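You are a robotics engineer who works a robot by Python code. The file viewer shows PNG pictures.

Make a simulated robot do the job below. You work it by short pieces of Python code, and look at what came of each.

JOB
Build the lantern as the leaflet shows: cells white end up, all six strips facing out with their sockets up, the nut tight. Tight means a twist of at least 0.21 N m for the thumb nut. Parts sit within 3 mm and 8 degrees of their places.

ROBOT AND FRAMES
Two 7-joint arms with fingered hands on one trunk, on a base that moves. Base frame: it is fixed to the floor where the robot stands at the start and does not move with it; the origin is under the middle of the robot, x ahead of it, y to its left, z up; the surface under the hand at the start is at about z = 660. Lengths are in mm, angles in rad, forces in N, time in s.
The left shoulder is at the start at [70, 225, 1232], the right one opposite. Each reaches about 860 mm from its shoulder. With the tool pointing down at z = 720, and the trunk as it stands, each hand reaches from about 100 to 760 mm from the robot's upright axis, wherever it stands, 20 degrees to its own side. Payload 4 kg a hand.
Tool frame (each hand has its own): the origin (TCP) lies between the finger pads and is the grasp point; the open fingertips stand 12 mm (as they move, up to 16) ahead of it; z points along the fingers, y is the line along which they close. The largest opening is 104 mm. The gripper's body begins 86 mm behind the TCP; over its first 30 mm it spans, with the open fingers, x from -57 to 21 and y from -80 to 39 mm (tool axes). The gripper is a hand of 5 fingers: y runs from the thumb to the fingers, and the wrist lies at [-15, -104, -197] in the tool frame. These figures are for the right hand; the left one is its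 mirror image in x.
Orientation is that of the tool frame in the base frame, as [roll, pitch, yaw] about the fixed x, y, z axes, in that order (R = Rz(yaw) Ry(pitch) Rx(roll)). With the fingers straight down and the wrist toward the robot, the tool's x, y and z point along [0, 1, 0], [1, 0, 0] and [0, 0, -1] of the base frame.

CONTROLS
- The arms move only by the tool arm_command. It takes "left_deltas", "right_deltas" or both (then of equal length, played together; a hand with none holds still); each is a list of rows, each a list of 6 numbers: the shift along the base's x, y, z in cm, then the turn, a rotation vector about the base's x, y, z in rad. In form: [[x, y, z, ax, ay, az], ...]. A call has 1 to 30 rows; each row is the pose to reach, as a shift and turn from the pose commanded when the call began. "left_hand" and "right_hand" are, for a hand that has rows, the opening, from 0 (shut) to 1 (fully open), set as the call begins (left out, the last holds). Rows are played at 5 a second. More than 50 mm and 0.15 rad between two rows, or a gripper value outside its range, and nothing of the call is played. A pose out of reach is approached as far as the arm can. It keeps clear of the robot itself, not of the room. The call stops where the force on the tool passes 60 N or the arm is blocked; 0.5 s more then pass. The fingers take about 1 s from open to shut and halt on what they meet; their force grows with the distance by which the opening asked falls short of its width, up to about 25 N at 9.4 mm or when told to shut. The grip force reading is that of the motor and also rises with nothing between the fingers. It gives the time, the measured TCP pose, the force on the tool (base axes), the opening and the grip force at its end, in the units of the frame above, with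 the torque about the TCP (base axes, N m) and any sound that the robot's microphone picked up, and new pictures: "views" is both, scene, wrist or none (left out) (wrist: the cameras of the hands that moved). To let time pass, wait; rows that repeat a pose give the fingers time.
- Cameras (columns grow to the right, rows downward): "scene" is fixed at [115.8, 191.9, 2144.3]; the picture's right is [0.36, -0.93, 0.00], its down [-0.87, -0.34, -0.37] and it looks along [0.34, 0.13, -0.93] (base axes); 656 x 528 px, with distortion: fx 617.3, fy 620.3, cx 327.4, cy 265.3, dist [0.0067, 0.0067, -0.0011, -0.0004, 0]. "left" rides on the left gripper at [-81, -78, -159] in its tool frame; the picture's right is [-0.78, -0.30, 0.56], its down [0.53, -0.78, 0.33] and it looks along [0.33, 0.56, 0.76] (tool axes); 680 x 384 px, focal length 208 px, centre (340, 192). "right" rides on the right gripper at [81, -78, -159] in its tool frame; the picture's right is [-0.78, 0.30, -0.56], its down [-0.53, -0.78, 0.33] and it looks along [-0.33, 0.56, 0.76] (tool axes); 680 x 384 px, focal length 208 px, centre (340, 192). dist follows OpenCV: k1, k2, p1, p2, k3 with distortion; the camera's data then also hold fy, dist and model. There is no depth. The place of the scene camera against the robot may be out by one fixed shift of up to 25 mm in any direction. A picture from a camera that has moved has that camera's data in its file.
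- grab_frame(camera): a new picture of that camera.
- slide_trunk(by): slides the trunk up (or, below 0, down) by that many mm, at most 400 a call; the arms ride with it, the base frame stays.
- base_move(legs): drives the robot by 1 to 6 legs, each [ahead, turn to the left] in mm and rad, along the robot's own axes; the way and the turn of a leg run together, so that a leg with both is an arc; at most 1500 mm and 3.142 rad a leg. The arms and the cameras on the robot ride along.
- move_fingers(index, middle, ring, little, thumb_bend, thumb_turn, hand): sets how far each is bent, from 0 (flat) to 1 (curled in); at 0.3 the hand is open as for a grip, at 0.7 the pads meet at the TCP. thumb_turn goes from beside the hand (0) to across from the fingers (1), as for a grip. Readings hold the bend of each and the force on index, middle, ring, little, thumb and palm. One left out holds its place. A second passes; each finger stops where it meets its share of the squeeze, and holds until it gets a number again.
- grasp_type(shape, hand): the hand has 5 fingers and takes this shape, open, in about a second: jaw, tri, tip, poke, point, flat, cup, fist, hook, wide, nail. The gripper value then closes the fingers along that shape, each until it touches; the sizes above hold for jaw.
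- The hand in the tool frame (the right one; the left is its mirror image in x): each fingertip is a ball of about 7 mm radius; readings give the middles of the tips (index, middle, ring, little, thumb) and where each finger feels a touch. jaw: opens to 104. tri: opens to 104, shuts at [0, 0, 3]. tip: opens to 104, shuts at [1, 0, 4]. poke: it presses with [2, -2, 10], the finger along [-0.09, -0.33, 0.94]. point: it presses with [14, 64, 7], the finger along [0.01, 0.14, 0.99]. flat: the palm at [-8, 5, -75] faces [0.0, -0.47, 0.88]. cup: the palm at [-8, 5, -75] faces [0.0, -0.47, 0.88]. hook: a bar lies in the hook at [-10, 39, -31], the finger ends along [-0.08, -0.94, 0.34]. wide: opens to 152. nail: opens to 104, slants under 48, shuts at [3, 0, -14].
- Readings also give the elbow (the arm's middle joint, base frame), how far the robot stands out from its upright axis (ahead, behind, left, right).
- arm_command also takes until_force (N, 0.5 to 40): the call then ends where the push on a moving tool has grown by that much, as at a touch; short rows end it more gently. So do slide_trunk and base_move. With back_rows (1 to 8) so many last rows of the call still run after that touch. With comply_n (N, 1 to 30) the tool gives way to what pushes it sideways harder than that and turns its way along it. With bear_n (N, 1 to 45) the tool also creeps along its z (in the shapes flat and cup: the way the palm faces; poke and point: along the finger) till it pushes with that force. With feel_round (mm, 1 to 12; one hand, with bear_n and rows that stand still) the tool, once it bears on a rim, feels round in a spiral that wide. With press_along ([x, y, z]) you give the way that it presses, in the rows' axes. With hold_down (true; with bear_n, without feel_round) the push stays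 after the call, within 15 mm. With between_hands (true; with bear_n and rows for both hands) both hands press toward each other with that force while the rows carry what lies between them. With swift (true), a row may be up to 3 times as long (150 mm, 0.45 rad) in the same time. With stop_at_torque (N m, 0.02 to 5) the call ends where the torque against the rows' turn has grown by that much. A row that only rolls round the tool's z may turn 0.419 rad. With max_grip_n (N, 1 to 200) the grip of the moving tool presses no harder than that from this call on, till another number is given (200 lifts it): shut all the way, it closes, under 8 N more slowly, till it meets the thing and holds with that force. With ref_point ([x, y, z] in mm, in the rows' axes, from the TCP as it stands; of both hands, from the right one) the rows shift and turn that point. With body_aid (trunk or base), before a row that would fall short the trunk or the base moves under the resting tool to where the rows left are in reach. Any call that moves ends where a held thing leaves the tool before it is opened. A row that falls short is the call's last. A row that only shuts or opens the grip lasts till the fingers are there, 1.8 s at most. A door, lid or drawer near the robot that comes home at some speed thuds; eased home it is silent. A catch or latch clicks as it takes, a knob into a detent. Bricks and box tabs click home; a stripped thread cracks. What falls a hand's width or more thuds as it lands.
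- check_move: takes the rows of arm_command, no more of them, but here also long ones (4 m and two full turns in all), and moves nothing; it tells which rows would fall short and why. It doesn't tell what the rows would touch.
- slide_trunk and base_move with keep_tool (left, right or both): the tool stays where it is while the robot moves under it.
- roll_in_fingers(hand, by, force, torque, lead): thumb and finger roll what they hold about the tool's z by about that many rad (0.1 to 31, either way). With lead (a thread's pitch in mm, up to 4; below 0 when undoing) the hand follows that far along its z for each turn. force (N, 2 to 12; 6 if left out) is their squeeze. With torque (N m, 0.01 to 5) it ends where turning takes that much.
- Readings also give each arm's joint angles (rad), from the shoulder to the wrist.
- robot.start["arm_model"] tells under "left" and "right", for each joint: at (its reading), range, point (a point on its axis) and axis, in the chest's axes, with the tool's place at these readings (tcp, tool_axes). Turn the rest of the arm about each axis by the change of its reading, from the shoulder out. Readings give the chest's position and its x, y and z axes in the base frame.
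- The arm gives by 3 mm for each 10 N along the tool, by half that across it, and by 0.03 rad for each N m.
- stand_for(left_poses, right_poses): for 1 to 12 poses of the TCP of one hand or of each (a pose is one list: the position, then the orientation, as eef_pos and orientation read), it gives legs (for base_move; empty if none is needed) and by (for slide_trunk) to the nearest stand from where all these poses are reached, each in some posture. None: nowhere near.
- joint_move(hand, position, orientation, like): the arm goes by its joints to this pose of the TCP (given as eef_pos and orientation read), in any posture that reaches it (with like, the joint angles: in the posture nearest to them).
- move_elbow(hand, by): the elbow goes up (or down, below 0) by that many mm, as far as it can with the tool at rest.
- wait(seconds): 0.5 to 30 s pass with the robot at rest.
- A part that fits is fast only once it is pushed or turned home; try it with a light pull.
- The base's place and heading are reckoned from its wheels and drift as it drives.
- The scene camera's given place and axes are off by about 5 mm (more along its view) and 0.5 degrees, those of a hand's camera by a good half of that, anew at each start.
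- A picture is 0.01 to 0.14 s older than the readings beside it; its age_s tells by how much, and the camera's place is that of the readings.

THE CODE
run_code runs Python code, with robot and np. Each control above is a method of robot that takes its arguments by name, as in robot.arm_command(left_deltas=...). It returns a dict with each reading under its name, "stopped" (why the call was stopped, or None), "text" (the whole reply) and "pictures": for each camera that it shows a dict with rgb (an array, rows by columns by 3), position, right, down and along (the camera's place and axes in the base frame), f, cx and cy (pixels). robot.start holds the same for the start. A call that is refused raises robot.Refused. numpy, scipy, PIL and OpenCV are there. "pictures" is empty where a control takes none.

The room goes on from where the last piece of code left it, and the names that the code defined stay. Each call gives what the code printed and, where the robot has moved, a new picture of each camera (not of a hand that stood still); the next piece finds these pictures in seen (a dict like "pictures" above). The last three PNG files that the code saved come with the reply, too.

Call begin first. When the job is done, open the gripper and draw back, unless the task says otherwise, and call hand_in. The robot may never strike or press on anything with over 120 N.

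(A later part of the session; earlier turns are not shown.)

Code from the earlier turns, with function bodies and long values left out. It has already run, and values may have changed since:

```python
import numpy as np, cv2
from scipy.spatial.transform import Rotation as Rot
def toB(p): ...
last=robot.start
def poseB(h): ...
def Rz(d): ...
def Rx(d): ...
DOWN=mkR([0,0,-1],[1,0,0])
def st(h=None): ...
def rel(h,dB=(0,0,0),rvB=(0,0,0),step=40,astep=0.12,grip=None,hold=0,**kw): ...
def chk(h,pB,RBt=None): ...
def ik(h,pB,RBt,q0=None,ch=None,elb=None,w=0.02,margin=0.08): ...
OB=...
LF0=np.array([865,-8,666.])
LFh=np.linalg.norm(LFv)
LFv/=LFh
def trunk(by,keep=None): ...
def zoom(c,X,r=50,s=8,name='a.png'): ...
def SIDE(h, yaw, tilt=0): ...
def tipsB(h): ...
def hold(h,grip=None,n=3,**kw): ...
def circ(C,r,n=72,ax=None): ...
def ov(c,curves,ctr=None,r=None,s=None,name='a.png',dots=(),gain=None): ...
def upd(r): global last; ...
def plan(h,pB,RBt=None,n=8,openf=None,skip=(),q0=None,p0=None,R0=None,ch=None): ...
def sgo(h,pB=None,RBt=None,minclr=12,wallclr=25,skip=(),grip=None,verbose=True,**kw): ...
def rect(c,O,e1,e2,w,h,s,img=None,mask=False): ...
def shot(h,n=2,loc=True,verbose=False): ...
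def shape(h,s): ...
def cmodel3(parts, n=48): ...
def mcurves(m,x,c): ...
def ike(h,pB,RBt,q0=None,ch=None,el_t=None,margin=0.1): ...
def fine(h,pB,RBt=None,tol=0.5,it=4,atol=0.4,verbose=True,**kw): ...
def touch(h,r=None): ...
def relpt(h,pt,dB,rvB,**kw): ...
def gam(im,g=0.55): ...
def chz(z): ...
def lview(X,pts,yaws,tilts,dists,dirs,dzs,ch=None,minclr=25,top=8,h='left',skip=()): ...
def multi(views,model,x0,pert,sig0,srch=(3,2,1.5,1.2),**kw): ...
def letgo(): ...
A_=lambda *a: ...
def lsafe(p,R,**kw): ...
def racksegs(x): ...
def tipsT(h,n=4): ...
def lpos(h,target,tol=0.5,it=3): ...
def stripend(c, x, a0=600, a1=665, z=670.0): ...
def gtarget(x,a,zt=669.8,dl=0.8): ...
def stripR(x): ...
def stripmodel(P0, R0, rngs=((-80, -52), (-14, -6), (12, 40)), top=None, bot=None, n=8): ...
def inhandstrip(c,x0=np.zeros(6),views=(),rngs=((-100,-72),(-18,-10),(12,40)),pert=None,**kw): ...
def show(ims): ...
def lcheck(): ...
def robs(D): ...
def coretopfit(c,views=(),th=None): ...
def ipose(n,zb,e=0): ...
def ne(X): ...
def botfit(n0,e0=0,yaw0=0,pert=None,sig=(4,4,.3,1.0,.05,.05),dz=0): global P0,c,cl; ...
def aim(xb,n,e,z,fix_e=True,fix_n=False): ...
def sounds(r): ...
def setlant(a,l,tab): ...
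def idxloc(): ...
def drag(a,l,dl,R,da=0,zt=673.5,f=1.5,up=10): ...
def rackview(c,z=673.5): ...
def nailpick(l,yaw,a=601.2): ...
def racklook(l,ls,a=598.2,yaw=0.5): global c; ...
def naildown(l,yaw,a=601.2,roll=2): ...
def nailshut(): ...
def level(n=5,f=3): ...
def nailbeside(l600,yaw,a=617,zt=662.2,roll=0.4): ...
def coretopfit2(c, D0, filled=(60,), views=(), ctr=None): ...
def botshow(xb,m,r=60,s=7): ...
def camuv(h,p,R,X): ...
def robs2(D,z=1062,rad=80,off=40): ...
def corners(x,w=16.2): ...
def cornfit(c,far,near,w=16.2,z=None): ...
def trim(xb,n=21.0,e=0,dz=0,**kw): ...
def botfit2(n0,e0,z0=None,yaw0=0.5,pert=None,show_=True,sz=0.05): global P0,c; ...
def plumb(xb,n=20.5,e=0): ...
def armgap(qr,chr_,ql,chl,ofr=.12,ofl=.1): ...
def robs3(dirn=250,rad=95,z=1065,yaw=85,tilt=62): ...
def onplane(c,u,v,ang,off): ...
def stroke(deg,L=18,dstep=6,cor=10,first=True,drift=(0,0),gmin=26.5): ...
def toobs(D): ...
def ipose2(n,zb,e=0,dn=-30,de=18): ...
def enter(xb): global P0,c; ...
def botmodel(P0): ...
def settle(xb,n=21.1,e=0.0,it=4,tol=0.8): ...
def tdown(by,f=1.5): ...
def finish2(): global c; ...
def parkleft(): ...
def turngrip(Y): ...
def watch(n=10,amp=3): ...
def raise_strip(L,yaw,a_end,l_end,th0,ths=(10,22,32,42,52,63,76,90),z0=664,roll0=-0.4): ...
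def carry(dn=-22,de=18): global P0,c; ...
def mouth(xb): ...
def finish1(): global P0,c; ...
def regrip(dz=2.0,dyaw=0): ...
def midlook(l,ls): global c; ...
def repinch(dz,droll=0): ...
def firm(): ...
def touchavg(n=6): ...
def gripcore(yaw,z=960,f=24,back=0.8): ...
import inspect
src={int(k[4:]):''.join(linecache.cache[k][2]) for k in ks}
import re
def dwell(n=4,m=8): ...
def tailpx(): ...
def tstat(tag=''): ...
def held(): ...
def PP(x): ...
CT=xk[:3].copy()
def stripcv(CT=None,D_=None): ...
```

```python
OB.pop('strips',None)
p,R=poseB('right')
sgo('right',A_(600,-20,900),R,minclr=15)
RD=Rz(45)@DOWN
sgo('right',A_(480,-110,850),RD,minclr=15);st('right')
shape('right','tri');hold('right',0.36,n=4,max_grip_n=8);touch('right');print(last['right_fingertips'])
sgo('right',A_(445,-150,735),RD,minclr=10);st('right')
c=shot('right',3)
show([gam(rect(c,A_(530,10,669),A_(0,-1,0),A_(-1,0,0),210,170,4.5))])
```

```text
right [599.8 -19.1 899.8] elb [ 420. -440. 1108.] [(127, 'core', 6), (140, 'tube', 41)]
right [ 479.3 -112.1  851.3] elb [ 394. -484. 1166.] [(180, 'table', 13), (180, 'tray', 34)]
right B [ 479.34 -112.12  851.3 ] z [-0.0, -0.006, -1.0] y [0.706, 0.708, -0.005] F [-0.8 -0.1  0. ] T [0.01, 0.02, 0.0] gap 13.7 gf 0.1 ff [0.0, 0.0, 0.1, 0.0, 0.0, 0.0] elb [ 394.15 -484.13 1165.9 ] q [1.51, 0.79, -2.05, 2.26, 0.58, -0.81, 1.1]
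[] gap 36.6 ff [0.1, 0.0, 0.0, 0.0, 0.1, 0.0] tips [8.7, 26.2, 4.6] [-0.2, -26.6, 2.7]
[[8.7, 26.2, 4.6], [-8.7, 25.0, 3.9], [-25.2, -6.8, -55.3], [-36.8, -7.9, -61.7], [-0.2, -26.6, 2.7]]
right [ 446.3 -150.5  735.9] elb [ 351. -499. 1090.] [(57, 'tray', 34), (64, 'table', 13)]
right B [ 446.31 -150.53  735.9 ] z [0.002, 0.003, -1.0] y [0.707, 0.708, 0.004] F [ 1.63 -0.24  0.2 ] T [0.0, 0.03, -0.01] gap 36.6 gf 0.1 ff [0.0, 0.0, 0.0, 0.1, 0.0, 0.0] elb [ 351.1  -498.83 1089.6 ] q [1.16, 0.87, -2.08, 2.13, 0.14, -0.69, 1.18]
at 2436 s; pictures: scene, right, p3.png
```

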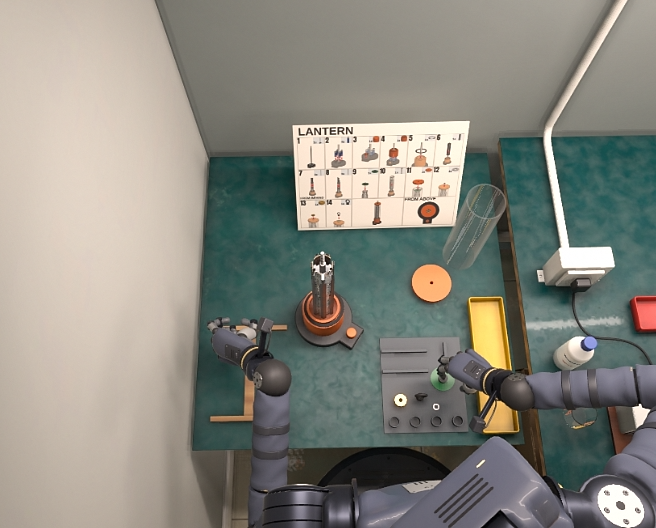

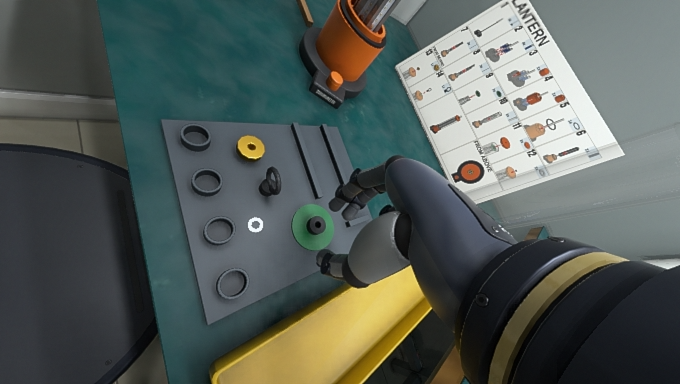

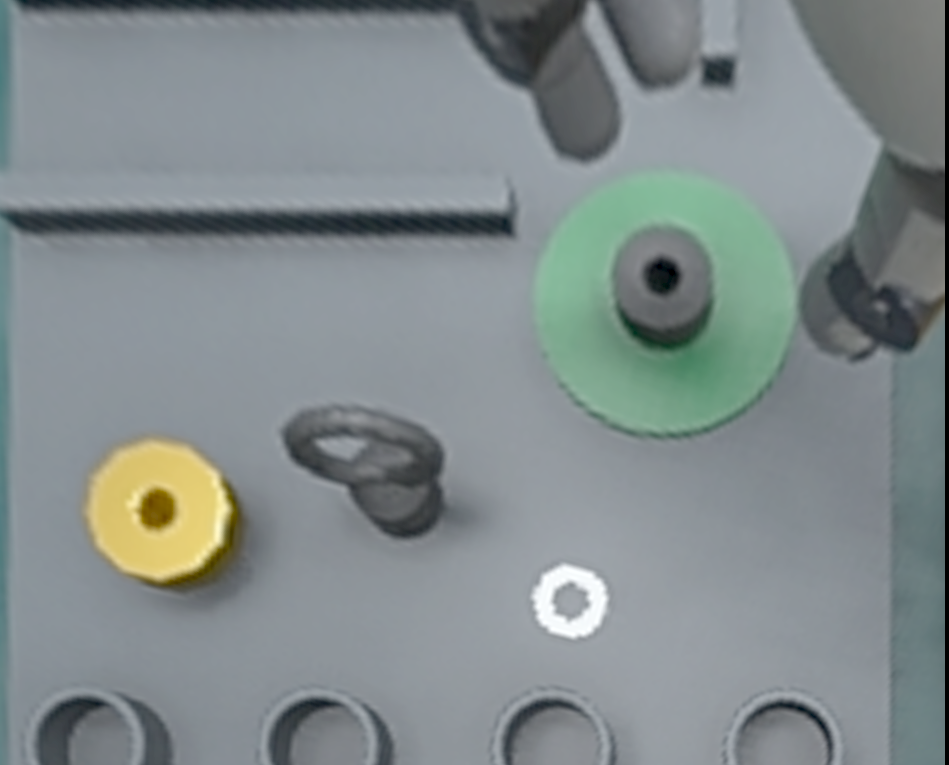

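```python
hold('right',0.32,n=3);T=np.array(last['right_fingertips']);print(T[[0,1,4]])
RG=RD@Rx(-2.5)
mid=np.array([0,0.8,3.6]);G=A_(463.0,-137.8,676.0)-RG@mid;print(G,(G+T[[0,1,4]]@RG.T).round(1))
sgo('right',G+[0,0,22],RG,minclr=5,skip=('table',),step=15,until_force=3)
c=fine('right',G+[0,0,14],RG,tol=0.6)
print(tipsB('right')[[0,1,4]].round(1))
show([gam(zoom(c,A_(463,-137.8,675),r=45,s=9,name=None))])
```

```text
[[  8.8  24.5   3.5]
 [ -9.1  24.    3.6]
 [  0.2 -23.6   3. ]]
[ 462.32 -138.48  679.56] [[ 473.5 -114.8  677.1]
 [ 485.8 -127.8  677. ]
 [ 445.6 -154.9  675.5]]
right [ 461.  -139.6  699.6] elb [ 359. -486. 1067.] [(50, 'tray', 34), (83, 'bottle', 61)]
 fine [ 1.65  1.64 -6.58] [ 0.2  -0.11 -0.08] 57
 fine [-0.01  0.04 -0.01] [-0.28  0.36  0.39] 58
 fine [-0.07  0.18 -0.1 ] [ 0.16 -0.18 -0.06] 58
[[ 473.3 -114.8  690.7]
 [ 485.6 -127.8  690.6]
 [ 445.4 -154.9  689.4]]
at 2440 s; pictures: scene, right, p4.png
```

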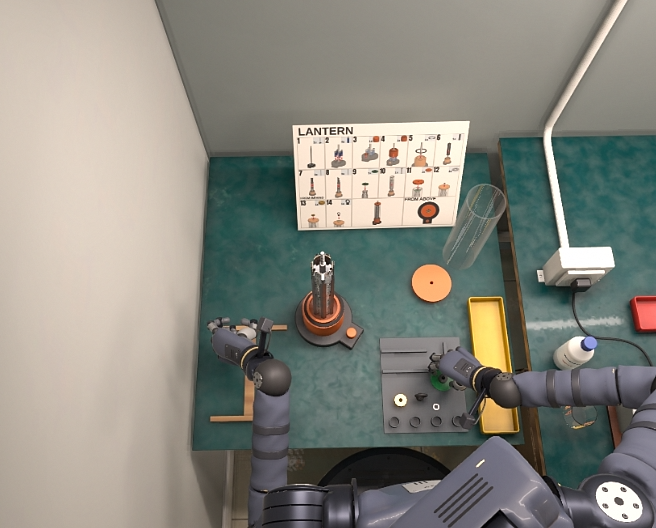

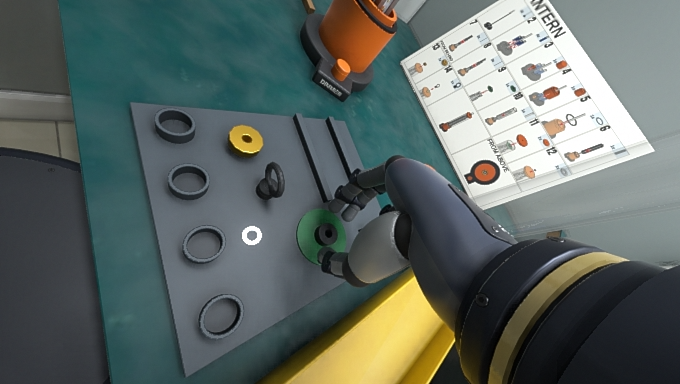

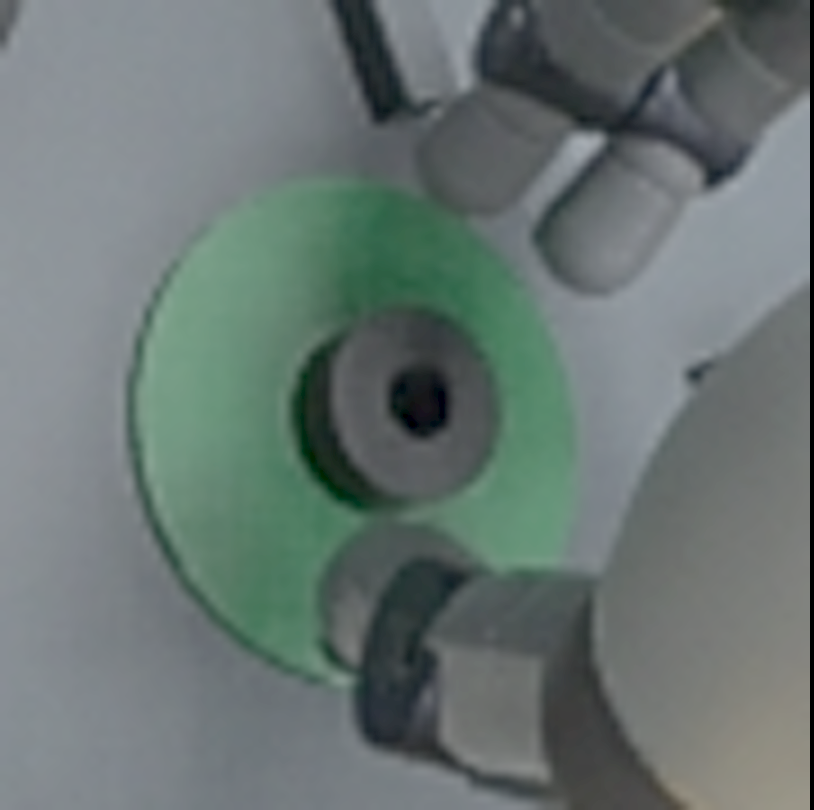

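```python
p,R=poseB('right');RG=RD@Rx(-1.5)
rel('right',[0,0,-6],Rot.from_matrix(RG@R.T).as_rotvec(),step=3,hold=1)
r=rel('right',[0,0,-11],step=0.8,until_force=1.5);print(r['stopped'],poseB('right')[0].round(1),tipsB('right')[[0,1,4]].round(1));touch('right')
r=rel('right',[0,0,0.6],step=0.6,hold=2);print(poseB('right')[0].round(1),toB(r['right_mean force']).round(1));touch('right')
r=hold('right',0.0,n=8,max_grip_n=9);touch('right');st('right')
c=shot('right',2);show([gam(zoom(c,A_(463,-137.8,675),r=45,s=9,name=None))])
```

```text
>> stopped in row 10 (right hand): the force on the tool changed by as much as was asked; the commanded pose now lies on the row's line, as far along as the tool got
stopped in row 10 (right hand): the force on the tool changed by as much as was asked; the commanded pose now lies on the row's line, as far along as the tool got [ 460.7 -135.9  681.9] [[ 471.8 -112.3  679. ]
 [ 484.1 -125.2  678.9]
 [ 442.9 -154.2  679.1]]
['right_touch: [-, -, -, -, [-0.2, -27.7, 12.8]]'] gap 32.1 ff [0.1, 0.1, 0.0, 0.1, 2.0, 0.0] tips [8.8, 24.5, 3.5] [-0.3, -25.5, 2.2]
[ 460.6 -136.   681.7] [-0.1 -0.1  0. ]
[] gap 34.7 ff [0.1, 0.0, 0.1, 0.0, 0.0, 0.0] tips [8.8, 24.5, 3.5] [0.1, -24.6, 1.4]
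['right_touch: [[6.0, 7.3, 4.1], [-6.5, 9.3, 4.1], -, -, [-0.9, -10.4, 4.6]]'] gap 14.6 ff [1.8, 3.6, 0.1, 0.0, 5.6, 0.0] tips [8.6, 12.8, 4.2] [-0.3, -15.2, 3.7]
right B [ 460.63 -135.99  681.7 ] z [0.016, 0.019, -1.0] y [0.705, 0.709, 0.025] F [0.47 0.35 0.4 ] T [-0.03, 0.0, 0.01] gap 14.6 gf 7.0 ff [1.8, 3.6, 0.1, 0.0, 5.6, 0.0] elb [ 355.17 -477.69 1053.8 ] q [1.03, 0.77, -2.04, 1.92, 0.02, -0.61, 1.25]
at 2447 s; pictures: scene, right, p5.png
```

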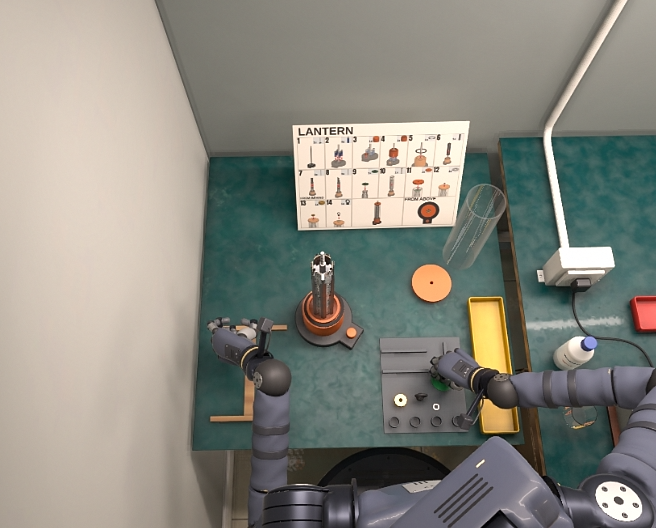

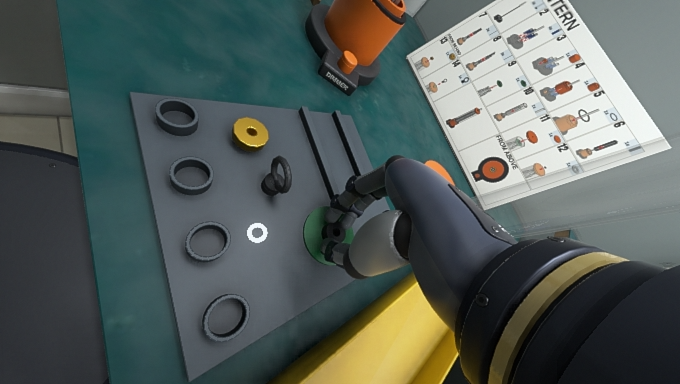

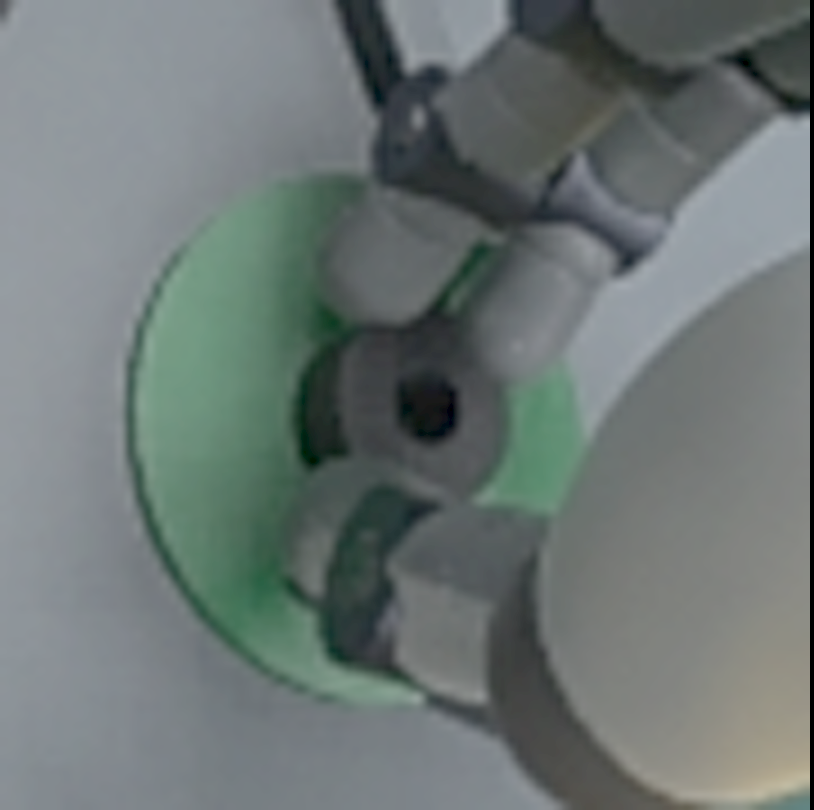

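```python
def rtouch(n=4,h='right'):
    T=[]
    for k in range(n):
        r=upd(robot.wait(seconds=0.5));t=[x for x in r['text'].split('\n') if h+'_touch' in x]
        if not t:print('no touch');return None
        v=re.findall(r'\[(-?[\d.]+), (-?[\d.]+), (-?[\d.]+)\]',t[0]);T.append(np.array(v,float))
    try:T=np.mean(T,0)
    except Exception:T=T[-1]
    print(T.round(1).tolist(),r[h+'_finger_gap'],r[h+'_finger_force'],r[h+'_finger forces']);return T
r=rel('right',[0,0,4],step=2,hold=2);rtouch()
for by in(10,-10):r=upd(robot.slide_trunk(by=float(by),keep_tool='left'));print(r['stopped'])
rtouch(8)
c=shot('right',2);show([gam(zoom(c,poseB('right')[0]-[0,0,5],r=45,s=9,name=None))])
```

```text
[[6.0, 8.2, 4.6], [-7.6, 9.3, 4.1], [-1.0, -11.2, 3.2]] 14.5 7.0 [2.5, 4.0, 0.1, 0.0, 6.5, 0.0]
None
None
[[5.9, 7.0, 4.0], [-8.2, 8.9, 3.8], [-2.1, -10.4, 3.1]] 13.4 8.9 [2.9, 5.4, 0.0, 0.1, 7.6, 0.0]
at 2455 s; pictures: scene, right, p6.png
```

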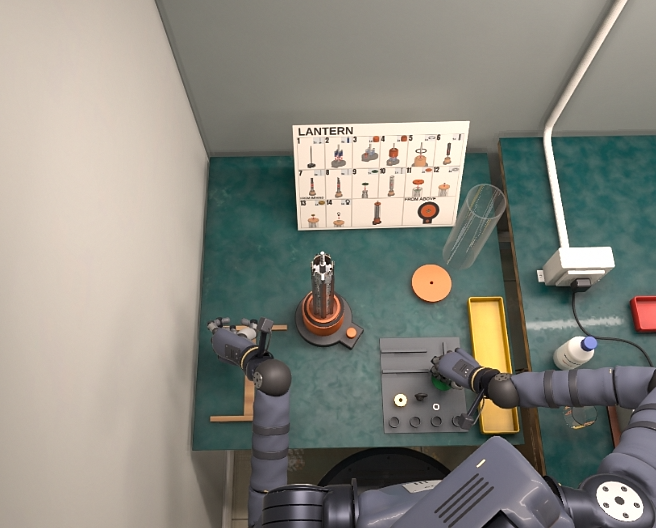

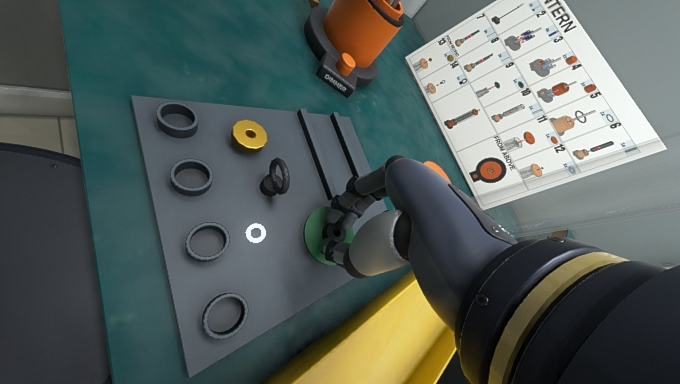

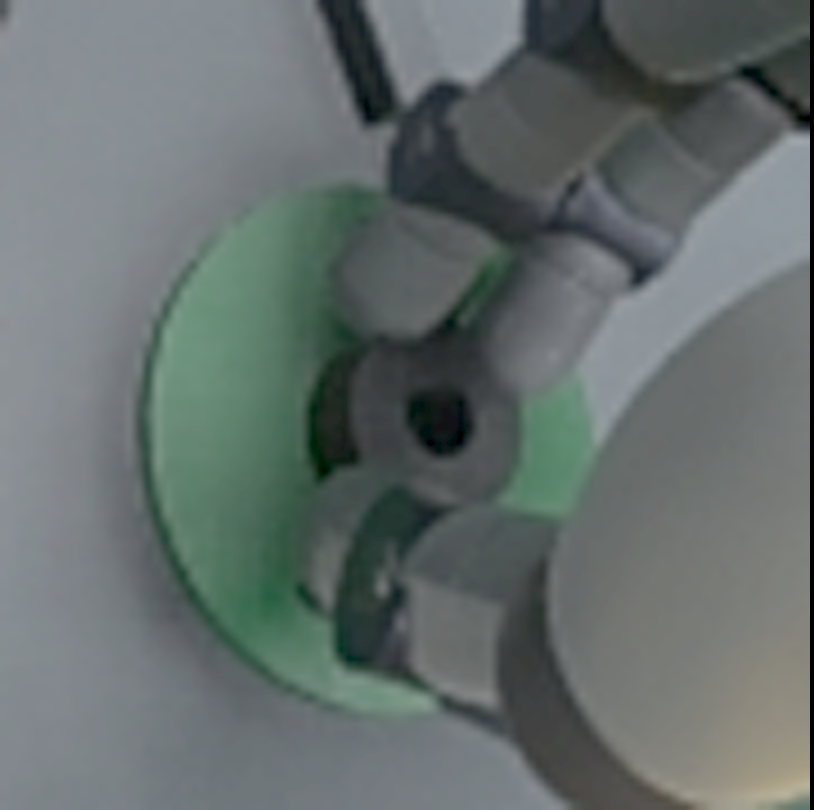

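```python
DISC=cmodel3([(0,28.9,0),(9.6,11,0),(9.6,4.2,0)],n=64)
def discinhand(c,x0=None):
    p,R=c['tool'];x0=np.r_[p+R@A_(0,-0.5,12.6),0,0] if x0 is None else x0
    x=multi([c],DISC,x0,[(0,0),(1.5,0),(-1.5,0),(0,1.5),(0,-1.5)],[3,3,1.5,4,4])
    ax=Rot.from_rotvec(np.radians([x[3],x[4],0])).apply([0,0,1]);print('in tool',(R.T@(x[:3]-p)).round(1),(R.T@ax).round(3));return x
c=shot('right',4);xd=discinhand(c)
show([ov(c,mcurves(DISC,xd,c),ctr=xd[:3],r=45,s=9,name=None,gain=0.7)])
rtouch(6)
r=rel('right',[0,0,60],step=12);rtouch(2)
r=sgo('right',A_(500,-90,900),Rz(55)@DOWN,step=25,astep=0.06);rtouch(2)
trunk(1370-last['chest position'][2],'left');rtouch(2);st()
```

```text
best [ 462.44 -139.6   673.75    0.55    0.14] score 119 of 192
in tool [-1.8 -0.  12.6] [-0.01  0.02 -1.  ]
[[6.2, 7.0, 4.0], [-7.4, 9.0, 3.8], [-1.1, -10.5, 3.1]] 13.7 9.2 [3.0, 5.7, 0.0, 0.0, 7.9, 0.0]
[[5.2, 7.1, 4.1], [-8.2, 9.2, 4.2], [-2.0, -11.1, 3.4]] 13.2 9.4 [2.6, 6.0, 0.0, 0.0, 7.8, 0.0]
right [498.3 -87.7 899.4] elb [ 409. -465. 1224.] [(192, 'core', 2), (212, 'rod', 2)]
[[5.9, 6.9, 4.0], [-7.2, 9.2, 4.0], [-1.2, -9.4, 3.4]] 12.5 8.9 [2.9, 5.4, 0.0, 0.0, 7.4, 0.0]
trunk None 1371.5
[[6.0, 7.0, 4.1], [-7.0, 9.2, 3.8], [-0.9, -10.3, 2.8]] 12.9 9.0 [2.3, 5.7, 0.0, 0.0, 7.5, 0.1]
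left B [570.66 341.4  849.8 ] z [0.704, -0.059, -0.708] y [0.087, 0.996, 0.004] F [-0.85  0.03 -0.1 ] T [-0.03, 0.0, 0.0] gap 23.2 gf 0.1 ff [0.0, 0.1, 0.1, 0.0, 0.0, 0.1] elb [ 110.63  229.56 1047.1 ] q [-0.2, 0.12, 0.06, 1.6, -0.72, -0.77, 2.14]
right B [ 499.72  -88.4  1081.1 ] z [0.006, 0.007, -1.0] y [0.577, 0.816, 0.01] F [-0.39 -0.16 -0.4 ] T [0.0, 0.01, -0.04] gap 12.9 gf 9.0 ff [2.3, 5.7, 0.0, 0.0, 7.5, 0.1] elb [ 405.93 -464.21 1411.1 ] q [1.77, 0.7, -2.13, 2.22, 0.86, -0.63, 0.91]
at 2468 s; pictures: scene, right, p0.png
```

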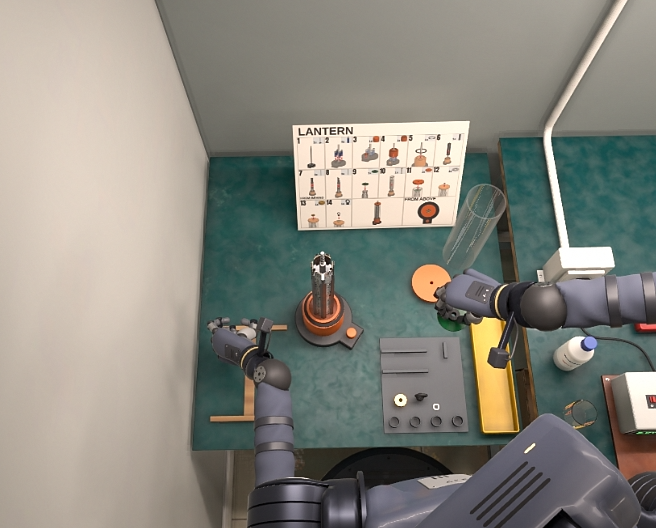

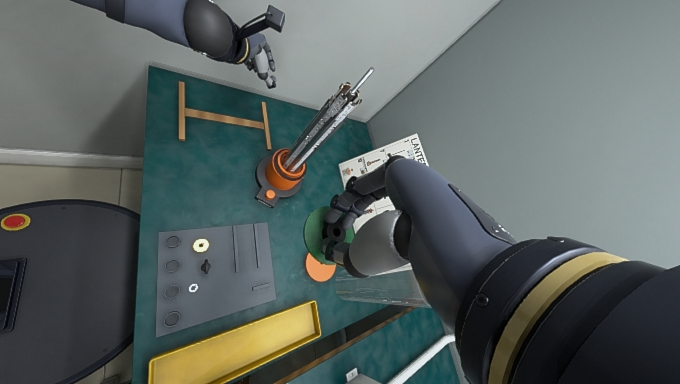

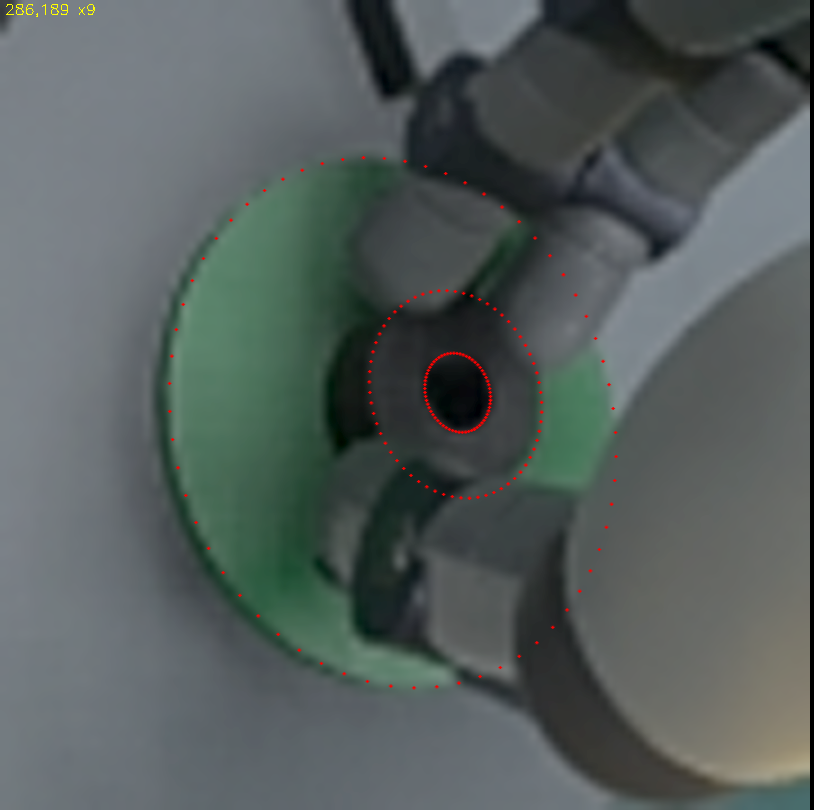

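```python
DT=np.array([-1.8,0,12.6]);RT=Rz(60)@DOWN@Rx(-1.1)
print((RT@np.array([-0.01,0.02,-1])).round(3))
sgo('right',A_(540,-10,1126),RT,step=25,astep=0.06);rtouch(2)
tg=A_(CT[0],CT[1],1094.5+3.3+15)-RT@DT;chk('right',tg,RT)
X=A_(CT[0],CT[1],1097);pts=np.vstack([circ(X+[0,0,3],30,8),[X-[0,0,50]]])
LV=lview(X,pts,range(-80,31,10),(-20,-10,0,10),(75,90,110),range(100,211,15),(-35,-25),top=14)
```

```text
[ 0.01 -0.    1.  ]
right [ 539.8  -12.5 1128.1] elb [ 442. -390. 1453.] [(145, 'rod', 2), (155, 'core', 6)]
[[6.2, 7.0, 4.0], [-6.8, 9.3, 3.6], [-1.1, -10.3, 2.6]] 12.5 9.4 [2.4, 5.7, 0.1, 0.0, 7.6, 0.0]
every row is in reach
at 2470 s; pictures: scene, right
```

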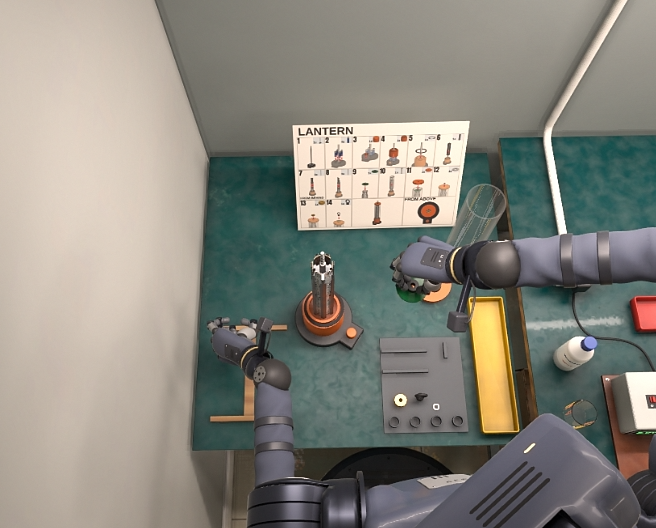

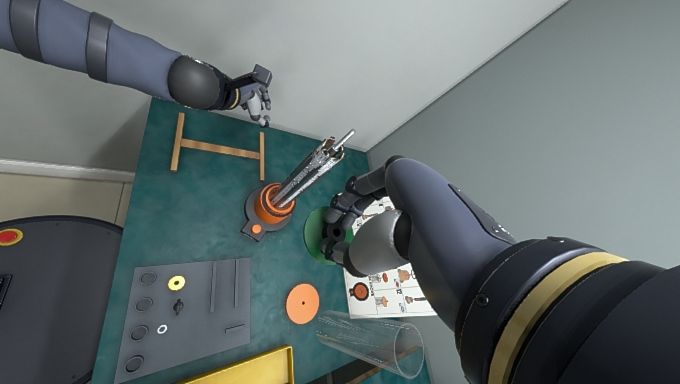

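```python
pts=np.vstack([circ(X+[0,0,3],29,8),[X-[0,0,20]]])
LV=lview(X,pts,range(-90,41,10),(-30,-20,-10,0,10,20,35),(80,100,120,140),range(70,211,12),(-40,-25,-12),top=25,minclr=18)
```

```text
140 -70 0 106 -25 [710. 159. 993.] [567. 282.] [(19, 'core', 30), (40, 'rod', 30)] [ 0.24  0.18  0.11  1.1  -1.2   0.78  2.84]
140 -50 10 130 -12 [683. 195. 979.] [579. 251.] [(21, 'core', 30), (42, 'rod', 30)] [-0.    0.38 -0.16  1.47 -1.08  0.1   2.9 ]
at 2470 s; pictures: none, as the robot has not moved
```

```python
sgo('left',A_(640,310,990),SIDE('left',-25,5),step=30,astep=0.1,wallclr=20);print(lcheck())
sgo('left',A_(705,230,992),SIDE('left',-55,0),step=25,astep=0.1,wallclr=20);print(lcheck())
sgo('left',A_(708,176,992),SIDE('left',-64,0),step=15,astep=0.08,wallclr=20,minclr=18,until_force=4);print(lcheck())
q,e,el,w=plan('right',tg,RT,openf=.2,skip=('rod',));print(w[:3],armgap(q,None,last['left_joint angles'],None))
sgo('right',tg+[-20,-45,0],RT,step=20,skip=('rod',),minclr=10)
cr0=shot('right',3)
sgo('right',tg,RT,step=10,skip=('rod',),minclr=5,until_force=3);rtouch(2)
cl=shot('left',3);cr=shot('right',3)
show([gam(zoom(cl,X,r=90,s=4,name=None)),gam(zoom(cr,X-[0,0,15],r=60,s=6,name=None))])
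```

```text
left [641.1 309.5 990. ] elb [ 121.  221. 1047.] [(75, 'wall', 41), (107, 'core', 34)]
[ 121.36  220.71 1047.4 ]
left [702.6 230.9 991.4] elb [ 211.  302. 1068.] [(61, 'core', 33), (82, 'rod', 33)]
[ 210.83  301.83 1068.1 ]
left [709.2 176.3 993.3] elb [ 233.  306. 1072.] [(24, 'core', 30), (44, 'rod', 30)]
[ 233.06  305.65 1072.  ]
[(75, 'core', 13, 0.75), (261, 'wall', 2, 1.0), (311, 'tube', 13, 0.12)] (112, (np.int64(13), np.int64(30)))
right [ 595.   104.  1126.3] elb [ 475. -275. 1434.] [(78, 'core', 13), (306, 'wall', 2)]
right [ 618.8  149.8 1124.9] elb [ 474. -232. 1411.] [(76, 'core', 13), (261, 'wall', 2)]
[[6.2, 7.8, 4.2], [-7.2, 9.8, 2.4], [-0.8, -10.0, 3.4]] 14.6 9.2 [2.4, 6.6, 0.0, 0.0, 8.1, 0.0]
at 2482 s; pictures: scene, right, left, p1.png
```

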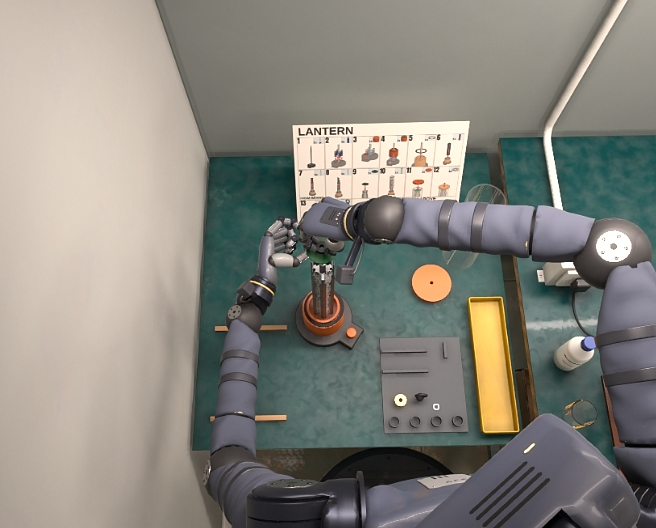

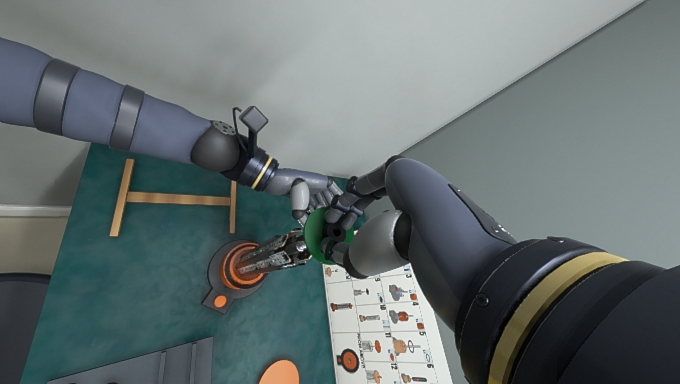

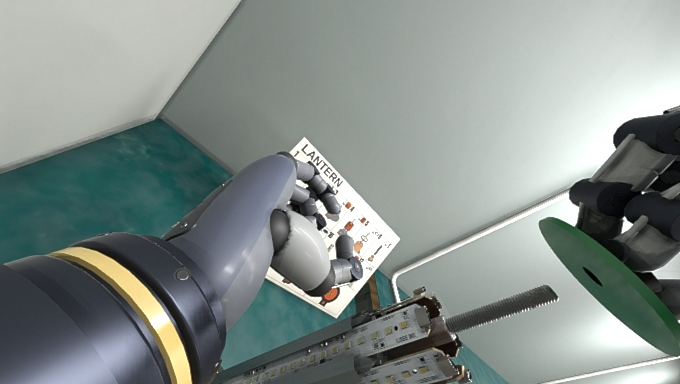

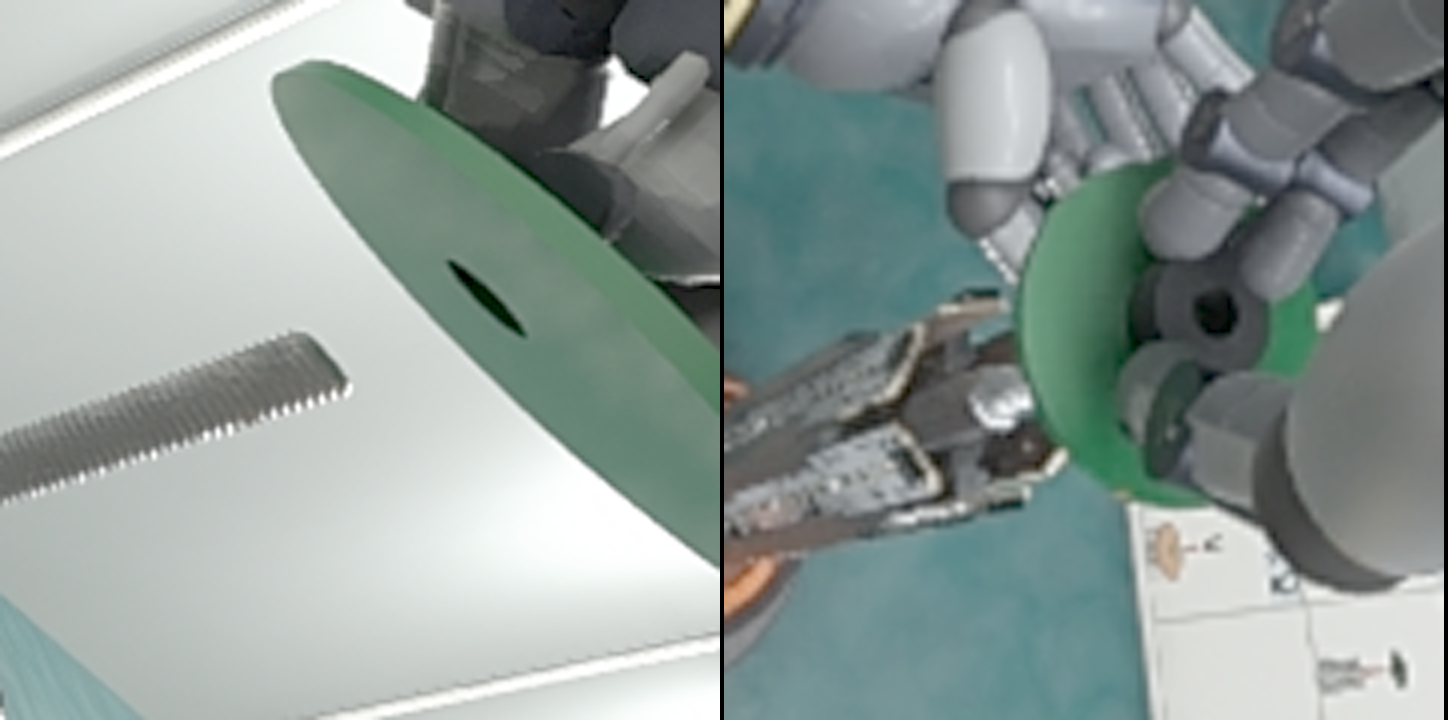

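```python
def rodm(z0=-48,z1=-2,R=3.1,top=True):
    def m(x,c):
        cp=toB(c['position']);d=x[:2]-cp[:2];d/=np.linalg.norm(d);e=np.array([-d[1],d[0],0]);P_=[];N=[]
        for s in(-1,1):
            for z in np.linspace(z0,z1,24):P_.append(x[:3]+s*x[3]*e+[0,0,z]);N.append(P_[-1]+[0,0,1])
        if top:
            dd=np.r_[d,0]*(1 if cp[2]>x[2] else -1)
            for t in np.linspace(-.7,.7,7):
                f=lambda t:x[:3]+(x[3]-.5)*(np.cos(t)*dd+np.sin(t)*e);P_.append(f(t));N.append(f(t+.02))
        return np.array(P_),np.array(N),np.ones(len(P_),bool)
    return m
RODM=rodm()
xr=multi([cl,cr0],RODM,[CT[0],CT[1],1094.5,3.1],[(0,0),(2,0),(-2,0),(0,2),(0,-2)],[4,4,2,.3])
DISCB=cmodel3([(-3.3,28.9,0),(-3.3,4.2,0),(0,28.9,1)],n=64)
p,R=cr['tool'];xd=discinhand(cr,np.r_[p+R@DT,0,0])
xb=multi([cl],DISCB,xd,[(0,0),(2,0),(-2,0),(0,2),(0,-2),(0,0,2),(0,0,-2)],[3,3,3,3,3])
show([ov(cl,mcurves(RODM,xr,cl)+mcurves(DISCB,xb,cl),ctr=X+[0,0,5],r=90,s=4,name=None,gain=0.8),ov(cr0,mcurves(RODM,xr,cr0),ctr=X-[0,0,25],r=50,s=7,name=None,gain=0.8)])
```

```text
best [ 619.41  149.28 1094.53    2.36] score 63 of 55
best [ 616.27  147.09 1113.98   -3.25   12.55] score 59 of 192
in tool [ 1.1 -3.5 11.8] [-0.16  0.18 -0.97]
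best [ 619.38  146.32 1114.96   -4.48   12.99] score 26 of 153
at 2482 s; pictures: p2.png
```

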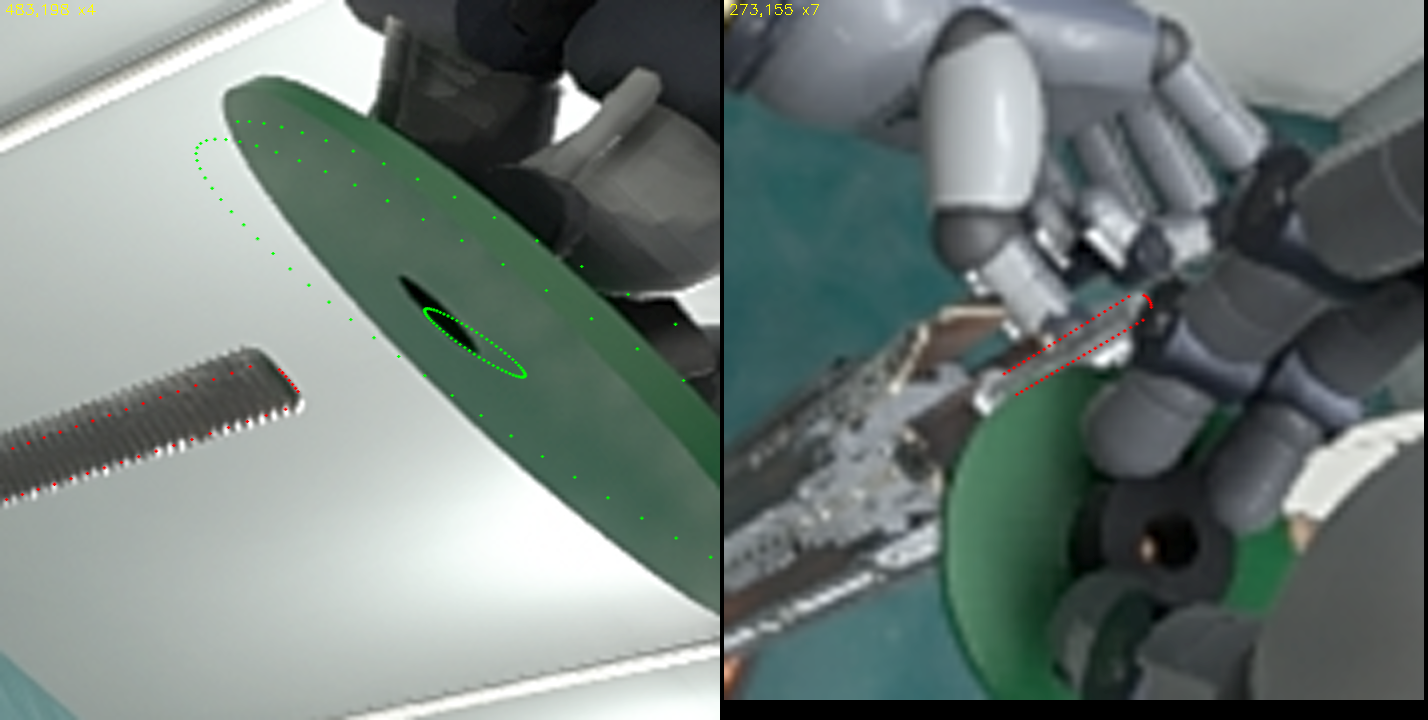

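```python
def sideview(c,ctr,w=80,h=80,s=9,grid=True):
    cp=toB(c['position']);d=np.array(ctr)[:2]-cp[:2];d/=np.linalg.norm(d);e=np.array([d[1],-d[0],0])
    im=gam(rect(c,np.array(ctr)-e*w/2+[0,0,h/2],e,A_(0,0,-1),w,h,s)).copy()
    if grid:
        for k in range(-int(w/2//10),int(w/2//10)+1):cv2.line(im,(int((w/2+k*10)*s),0),(int((w/2+k*10)*s),14 if k else im.shape[0]),(255,0,0),1)
        for k in range(-int(h/2//10),int(h/2//10)+1):cv2.line(im,(0,int((h/2+k*10)*s)),(14 if k else im.shape[1],int((h/2+k*10)*s)),(255,0,0),1)
    print('e dir',e.round(2),'cam',cp.round(1),c.get('nloc'));return im
xr=multi([cl],RODM,[CT[0],CT[1],1094.5,3.1],[(0,0),(1,0),(-1,0),(-2,0)],[4,4,2,.01],srch=(2.5,1.5))
xb=multi([cl],DISCB,[CT[0],CT[1],1113,0,0],[(da,dl,dz) for da in(-3,0,3) for dl in(-3,3) for dz in(-2,0,2)],[3,3,3,1.5,1.5],srch=(4,3,2,1.5))
show([sideview(cl,A_(CT[0],CT[1],1094.5)),ov(cl,mcurves(RODM,xr,cl)+mcurves(DISCB,xb,cl),ctr=X+[0,0,5],r=90,s=4,name=None,gain=0.8)])
```

```text
best [ 617.79  155.72 1093.55    3.1 ] score 41 of 55
best [ 621.25  148.18 1114.32   -1.15   -0.79] score 112 of 153
e dir [-0.93 -0.36  0.  ] cam [ 566.8  285.  1074.9] 11
at 2482 s; pictures: p3.png
```

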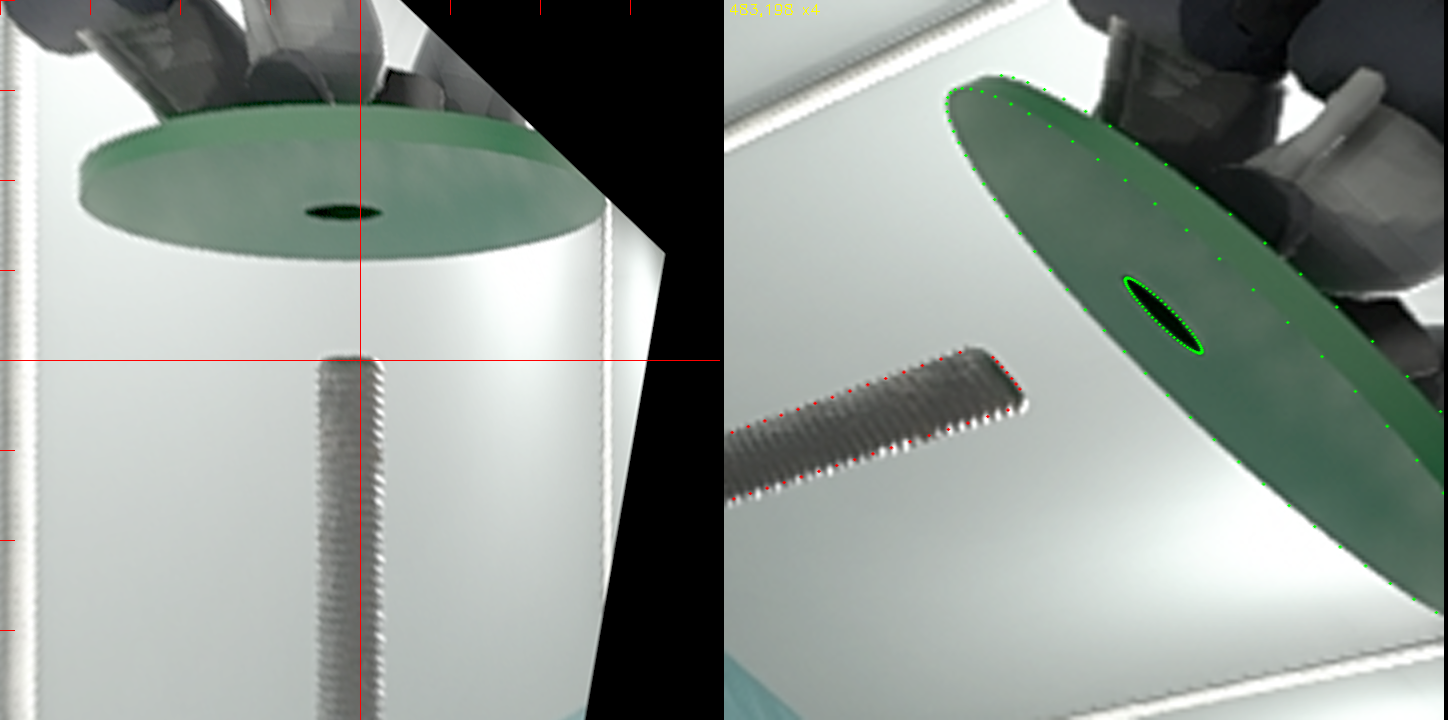

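```python
def topview(c,ctr,w=60,s=11,circs=()):
    ctr=np.array(ctr,float);im=gam(rect(c,ctr+[w/2,w/2,0],A_(0,-1,0),A_(-1,0,0),w,w,s)).copy();m=int(w/2*s)
    for r_ in circs:cv2.circle(im,(m,m),int(r_*s),(255,0,0),1)
    cv2.drawMarker(im,(m,m),(255,0,0),cv2.MARKER_CROSS,14,1);return im
cr=shot('right',5);print(toB(cr['position']),cr.get('nloc'))
xd=multi([cr],DISC,[621.25,148.18,1114.3,-1.1,-.8],[(0,0),(1.5,0),(-1.5,0),(0,1.5),(0,-1.5)],[3,3,.2,.3,.3])
show([topview(cr,A_(CT[0],CT[1],1042.4),circs=(3.9,6.9,19.5)),topview(cr,A_(CT[0],CT[1],1123.9),circs=(4.2,11))])
xr2=multi([cr0],RODM,[CT[0],CT[1],1094.5,3.6],[(0,0),(1,0),(-1,0),(0,1),(0,-1)],[4,4,.1,.01],srch=(2,1.5));print(toB(cr0['position']))
```

```text
[ 505.69  119.88 1286.56] 41
best [ 619.01  148.05 1114.29   -1.16   -0.8 ] score 60 of 192
best [ 618.16  148.52 1094.5     3.6 ] score 21 of 55
[ 482.97   74.22 1288.57]
at 2482 s; pictures: p4.png
```

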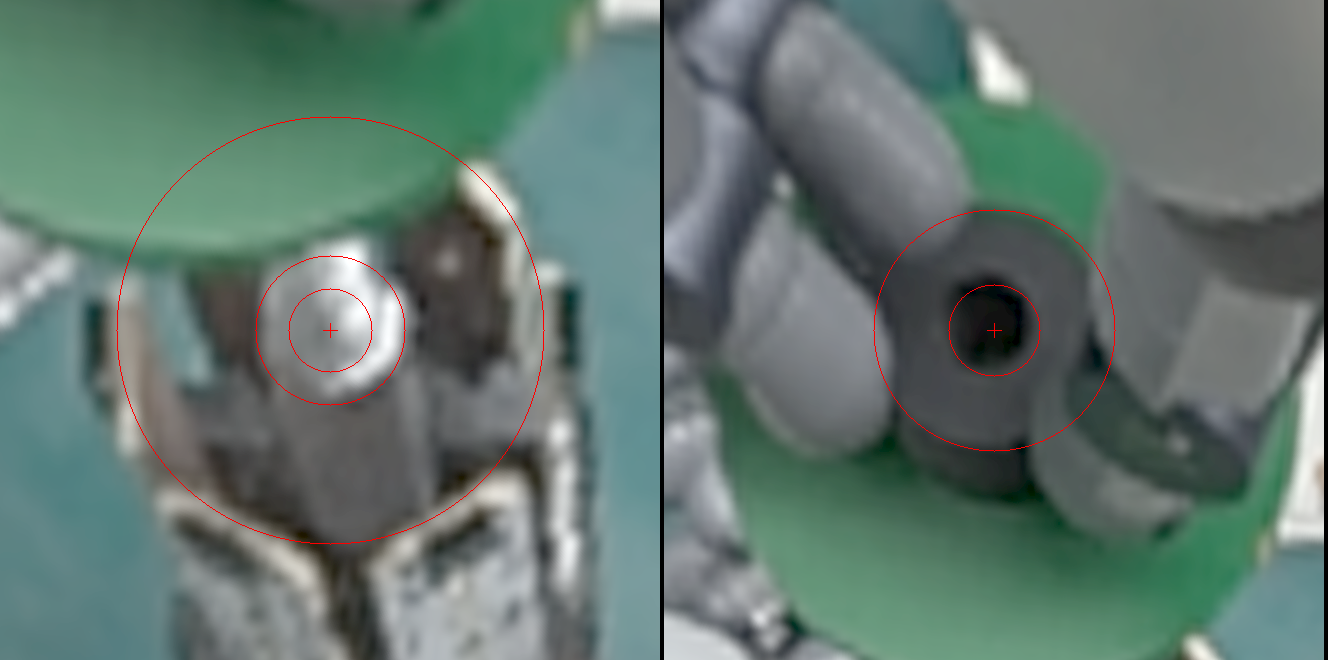

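```python
def rdown(by,f=1.5):
    r=upd(robot.slide_trunk(by=-float(by),until_force=f,keep_tool='left'));print(r['stopped'],toB(r['right_ft_force']).round(1),poseB('right')[0].round(1));sounds(r);return r
p,R=poseB('right');relpt('right',p+R@DT,[-0.4,-1.1,0],np.radians([1.1,0.8,0]),hold=2)
r=rdown(13)
cl=shot('left',3);cr=shot('right',5);p,R=poseB('right');zd=(p+R@DT)[2];print(zd)
show([sideview(cl,A_(CT[0],CT[1],1094.5),w=70,h=50,s=10)])
show([topview(cr,A_(CT[0],CT[1],1042.4),circs=(3.9,6.9,19.5)),topview(cr,A_(CT[0],CT[1],zd+9.6+1),circs=(4.2,11))])
```

```text
None [-0.7 -0.  -0.1] [ 618.7  148.6 1112.8]
1100.167906096874
e dir [-0.93 -0.36  0.  ] cam [ 566.9  284.9 1074.8] 11
at 2484 s; pictures: scene, right, p5.png, p6.png
```

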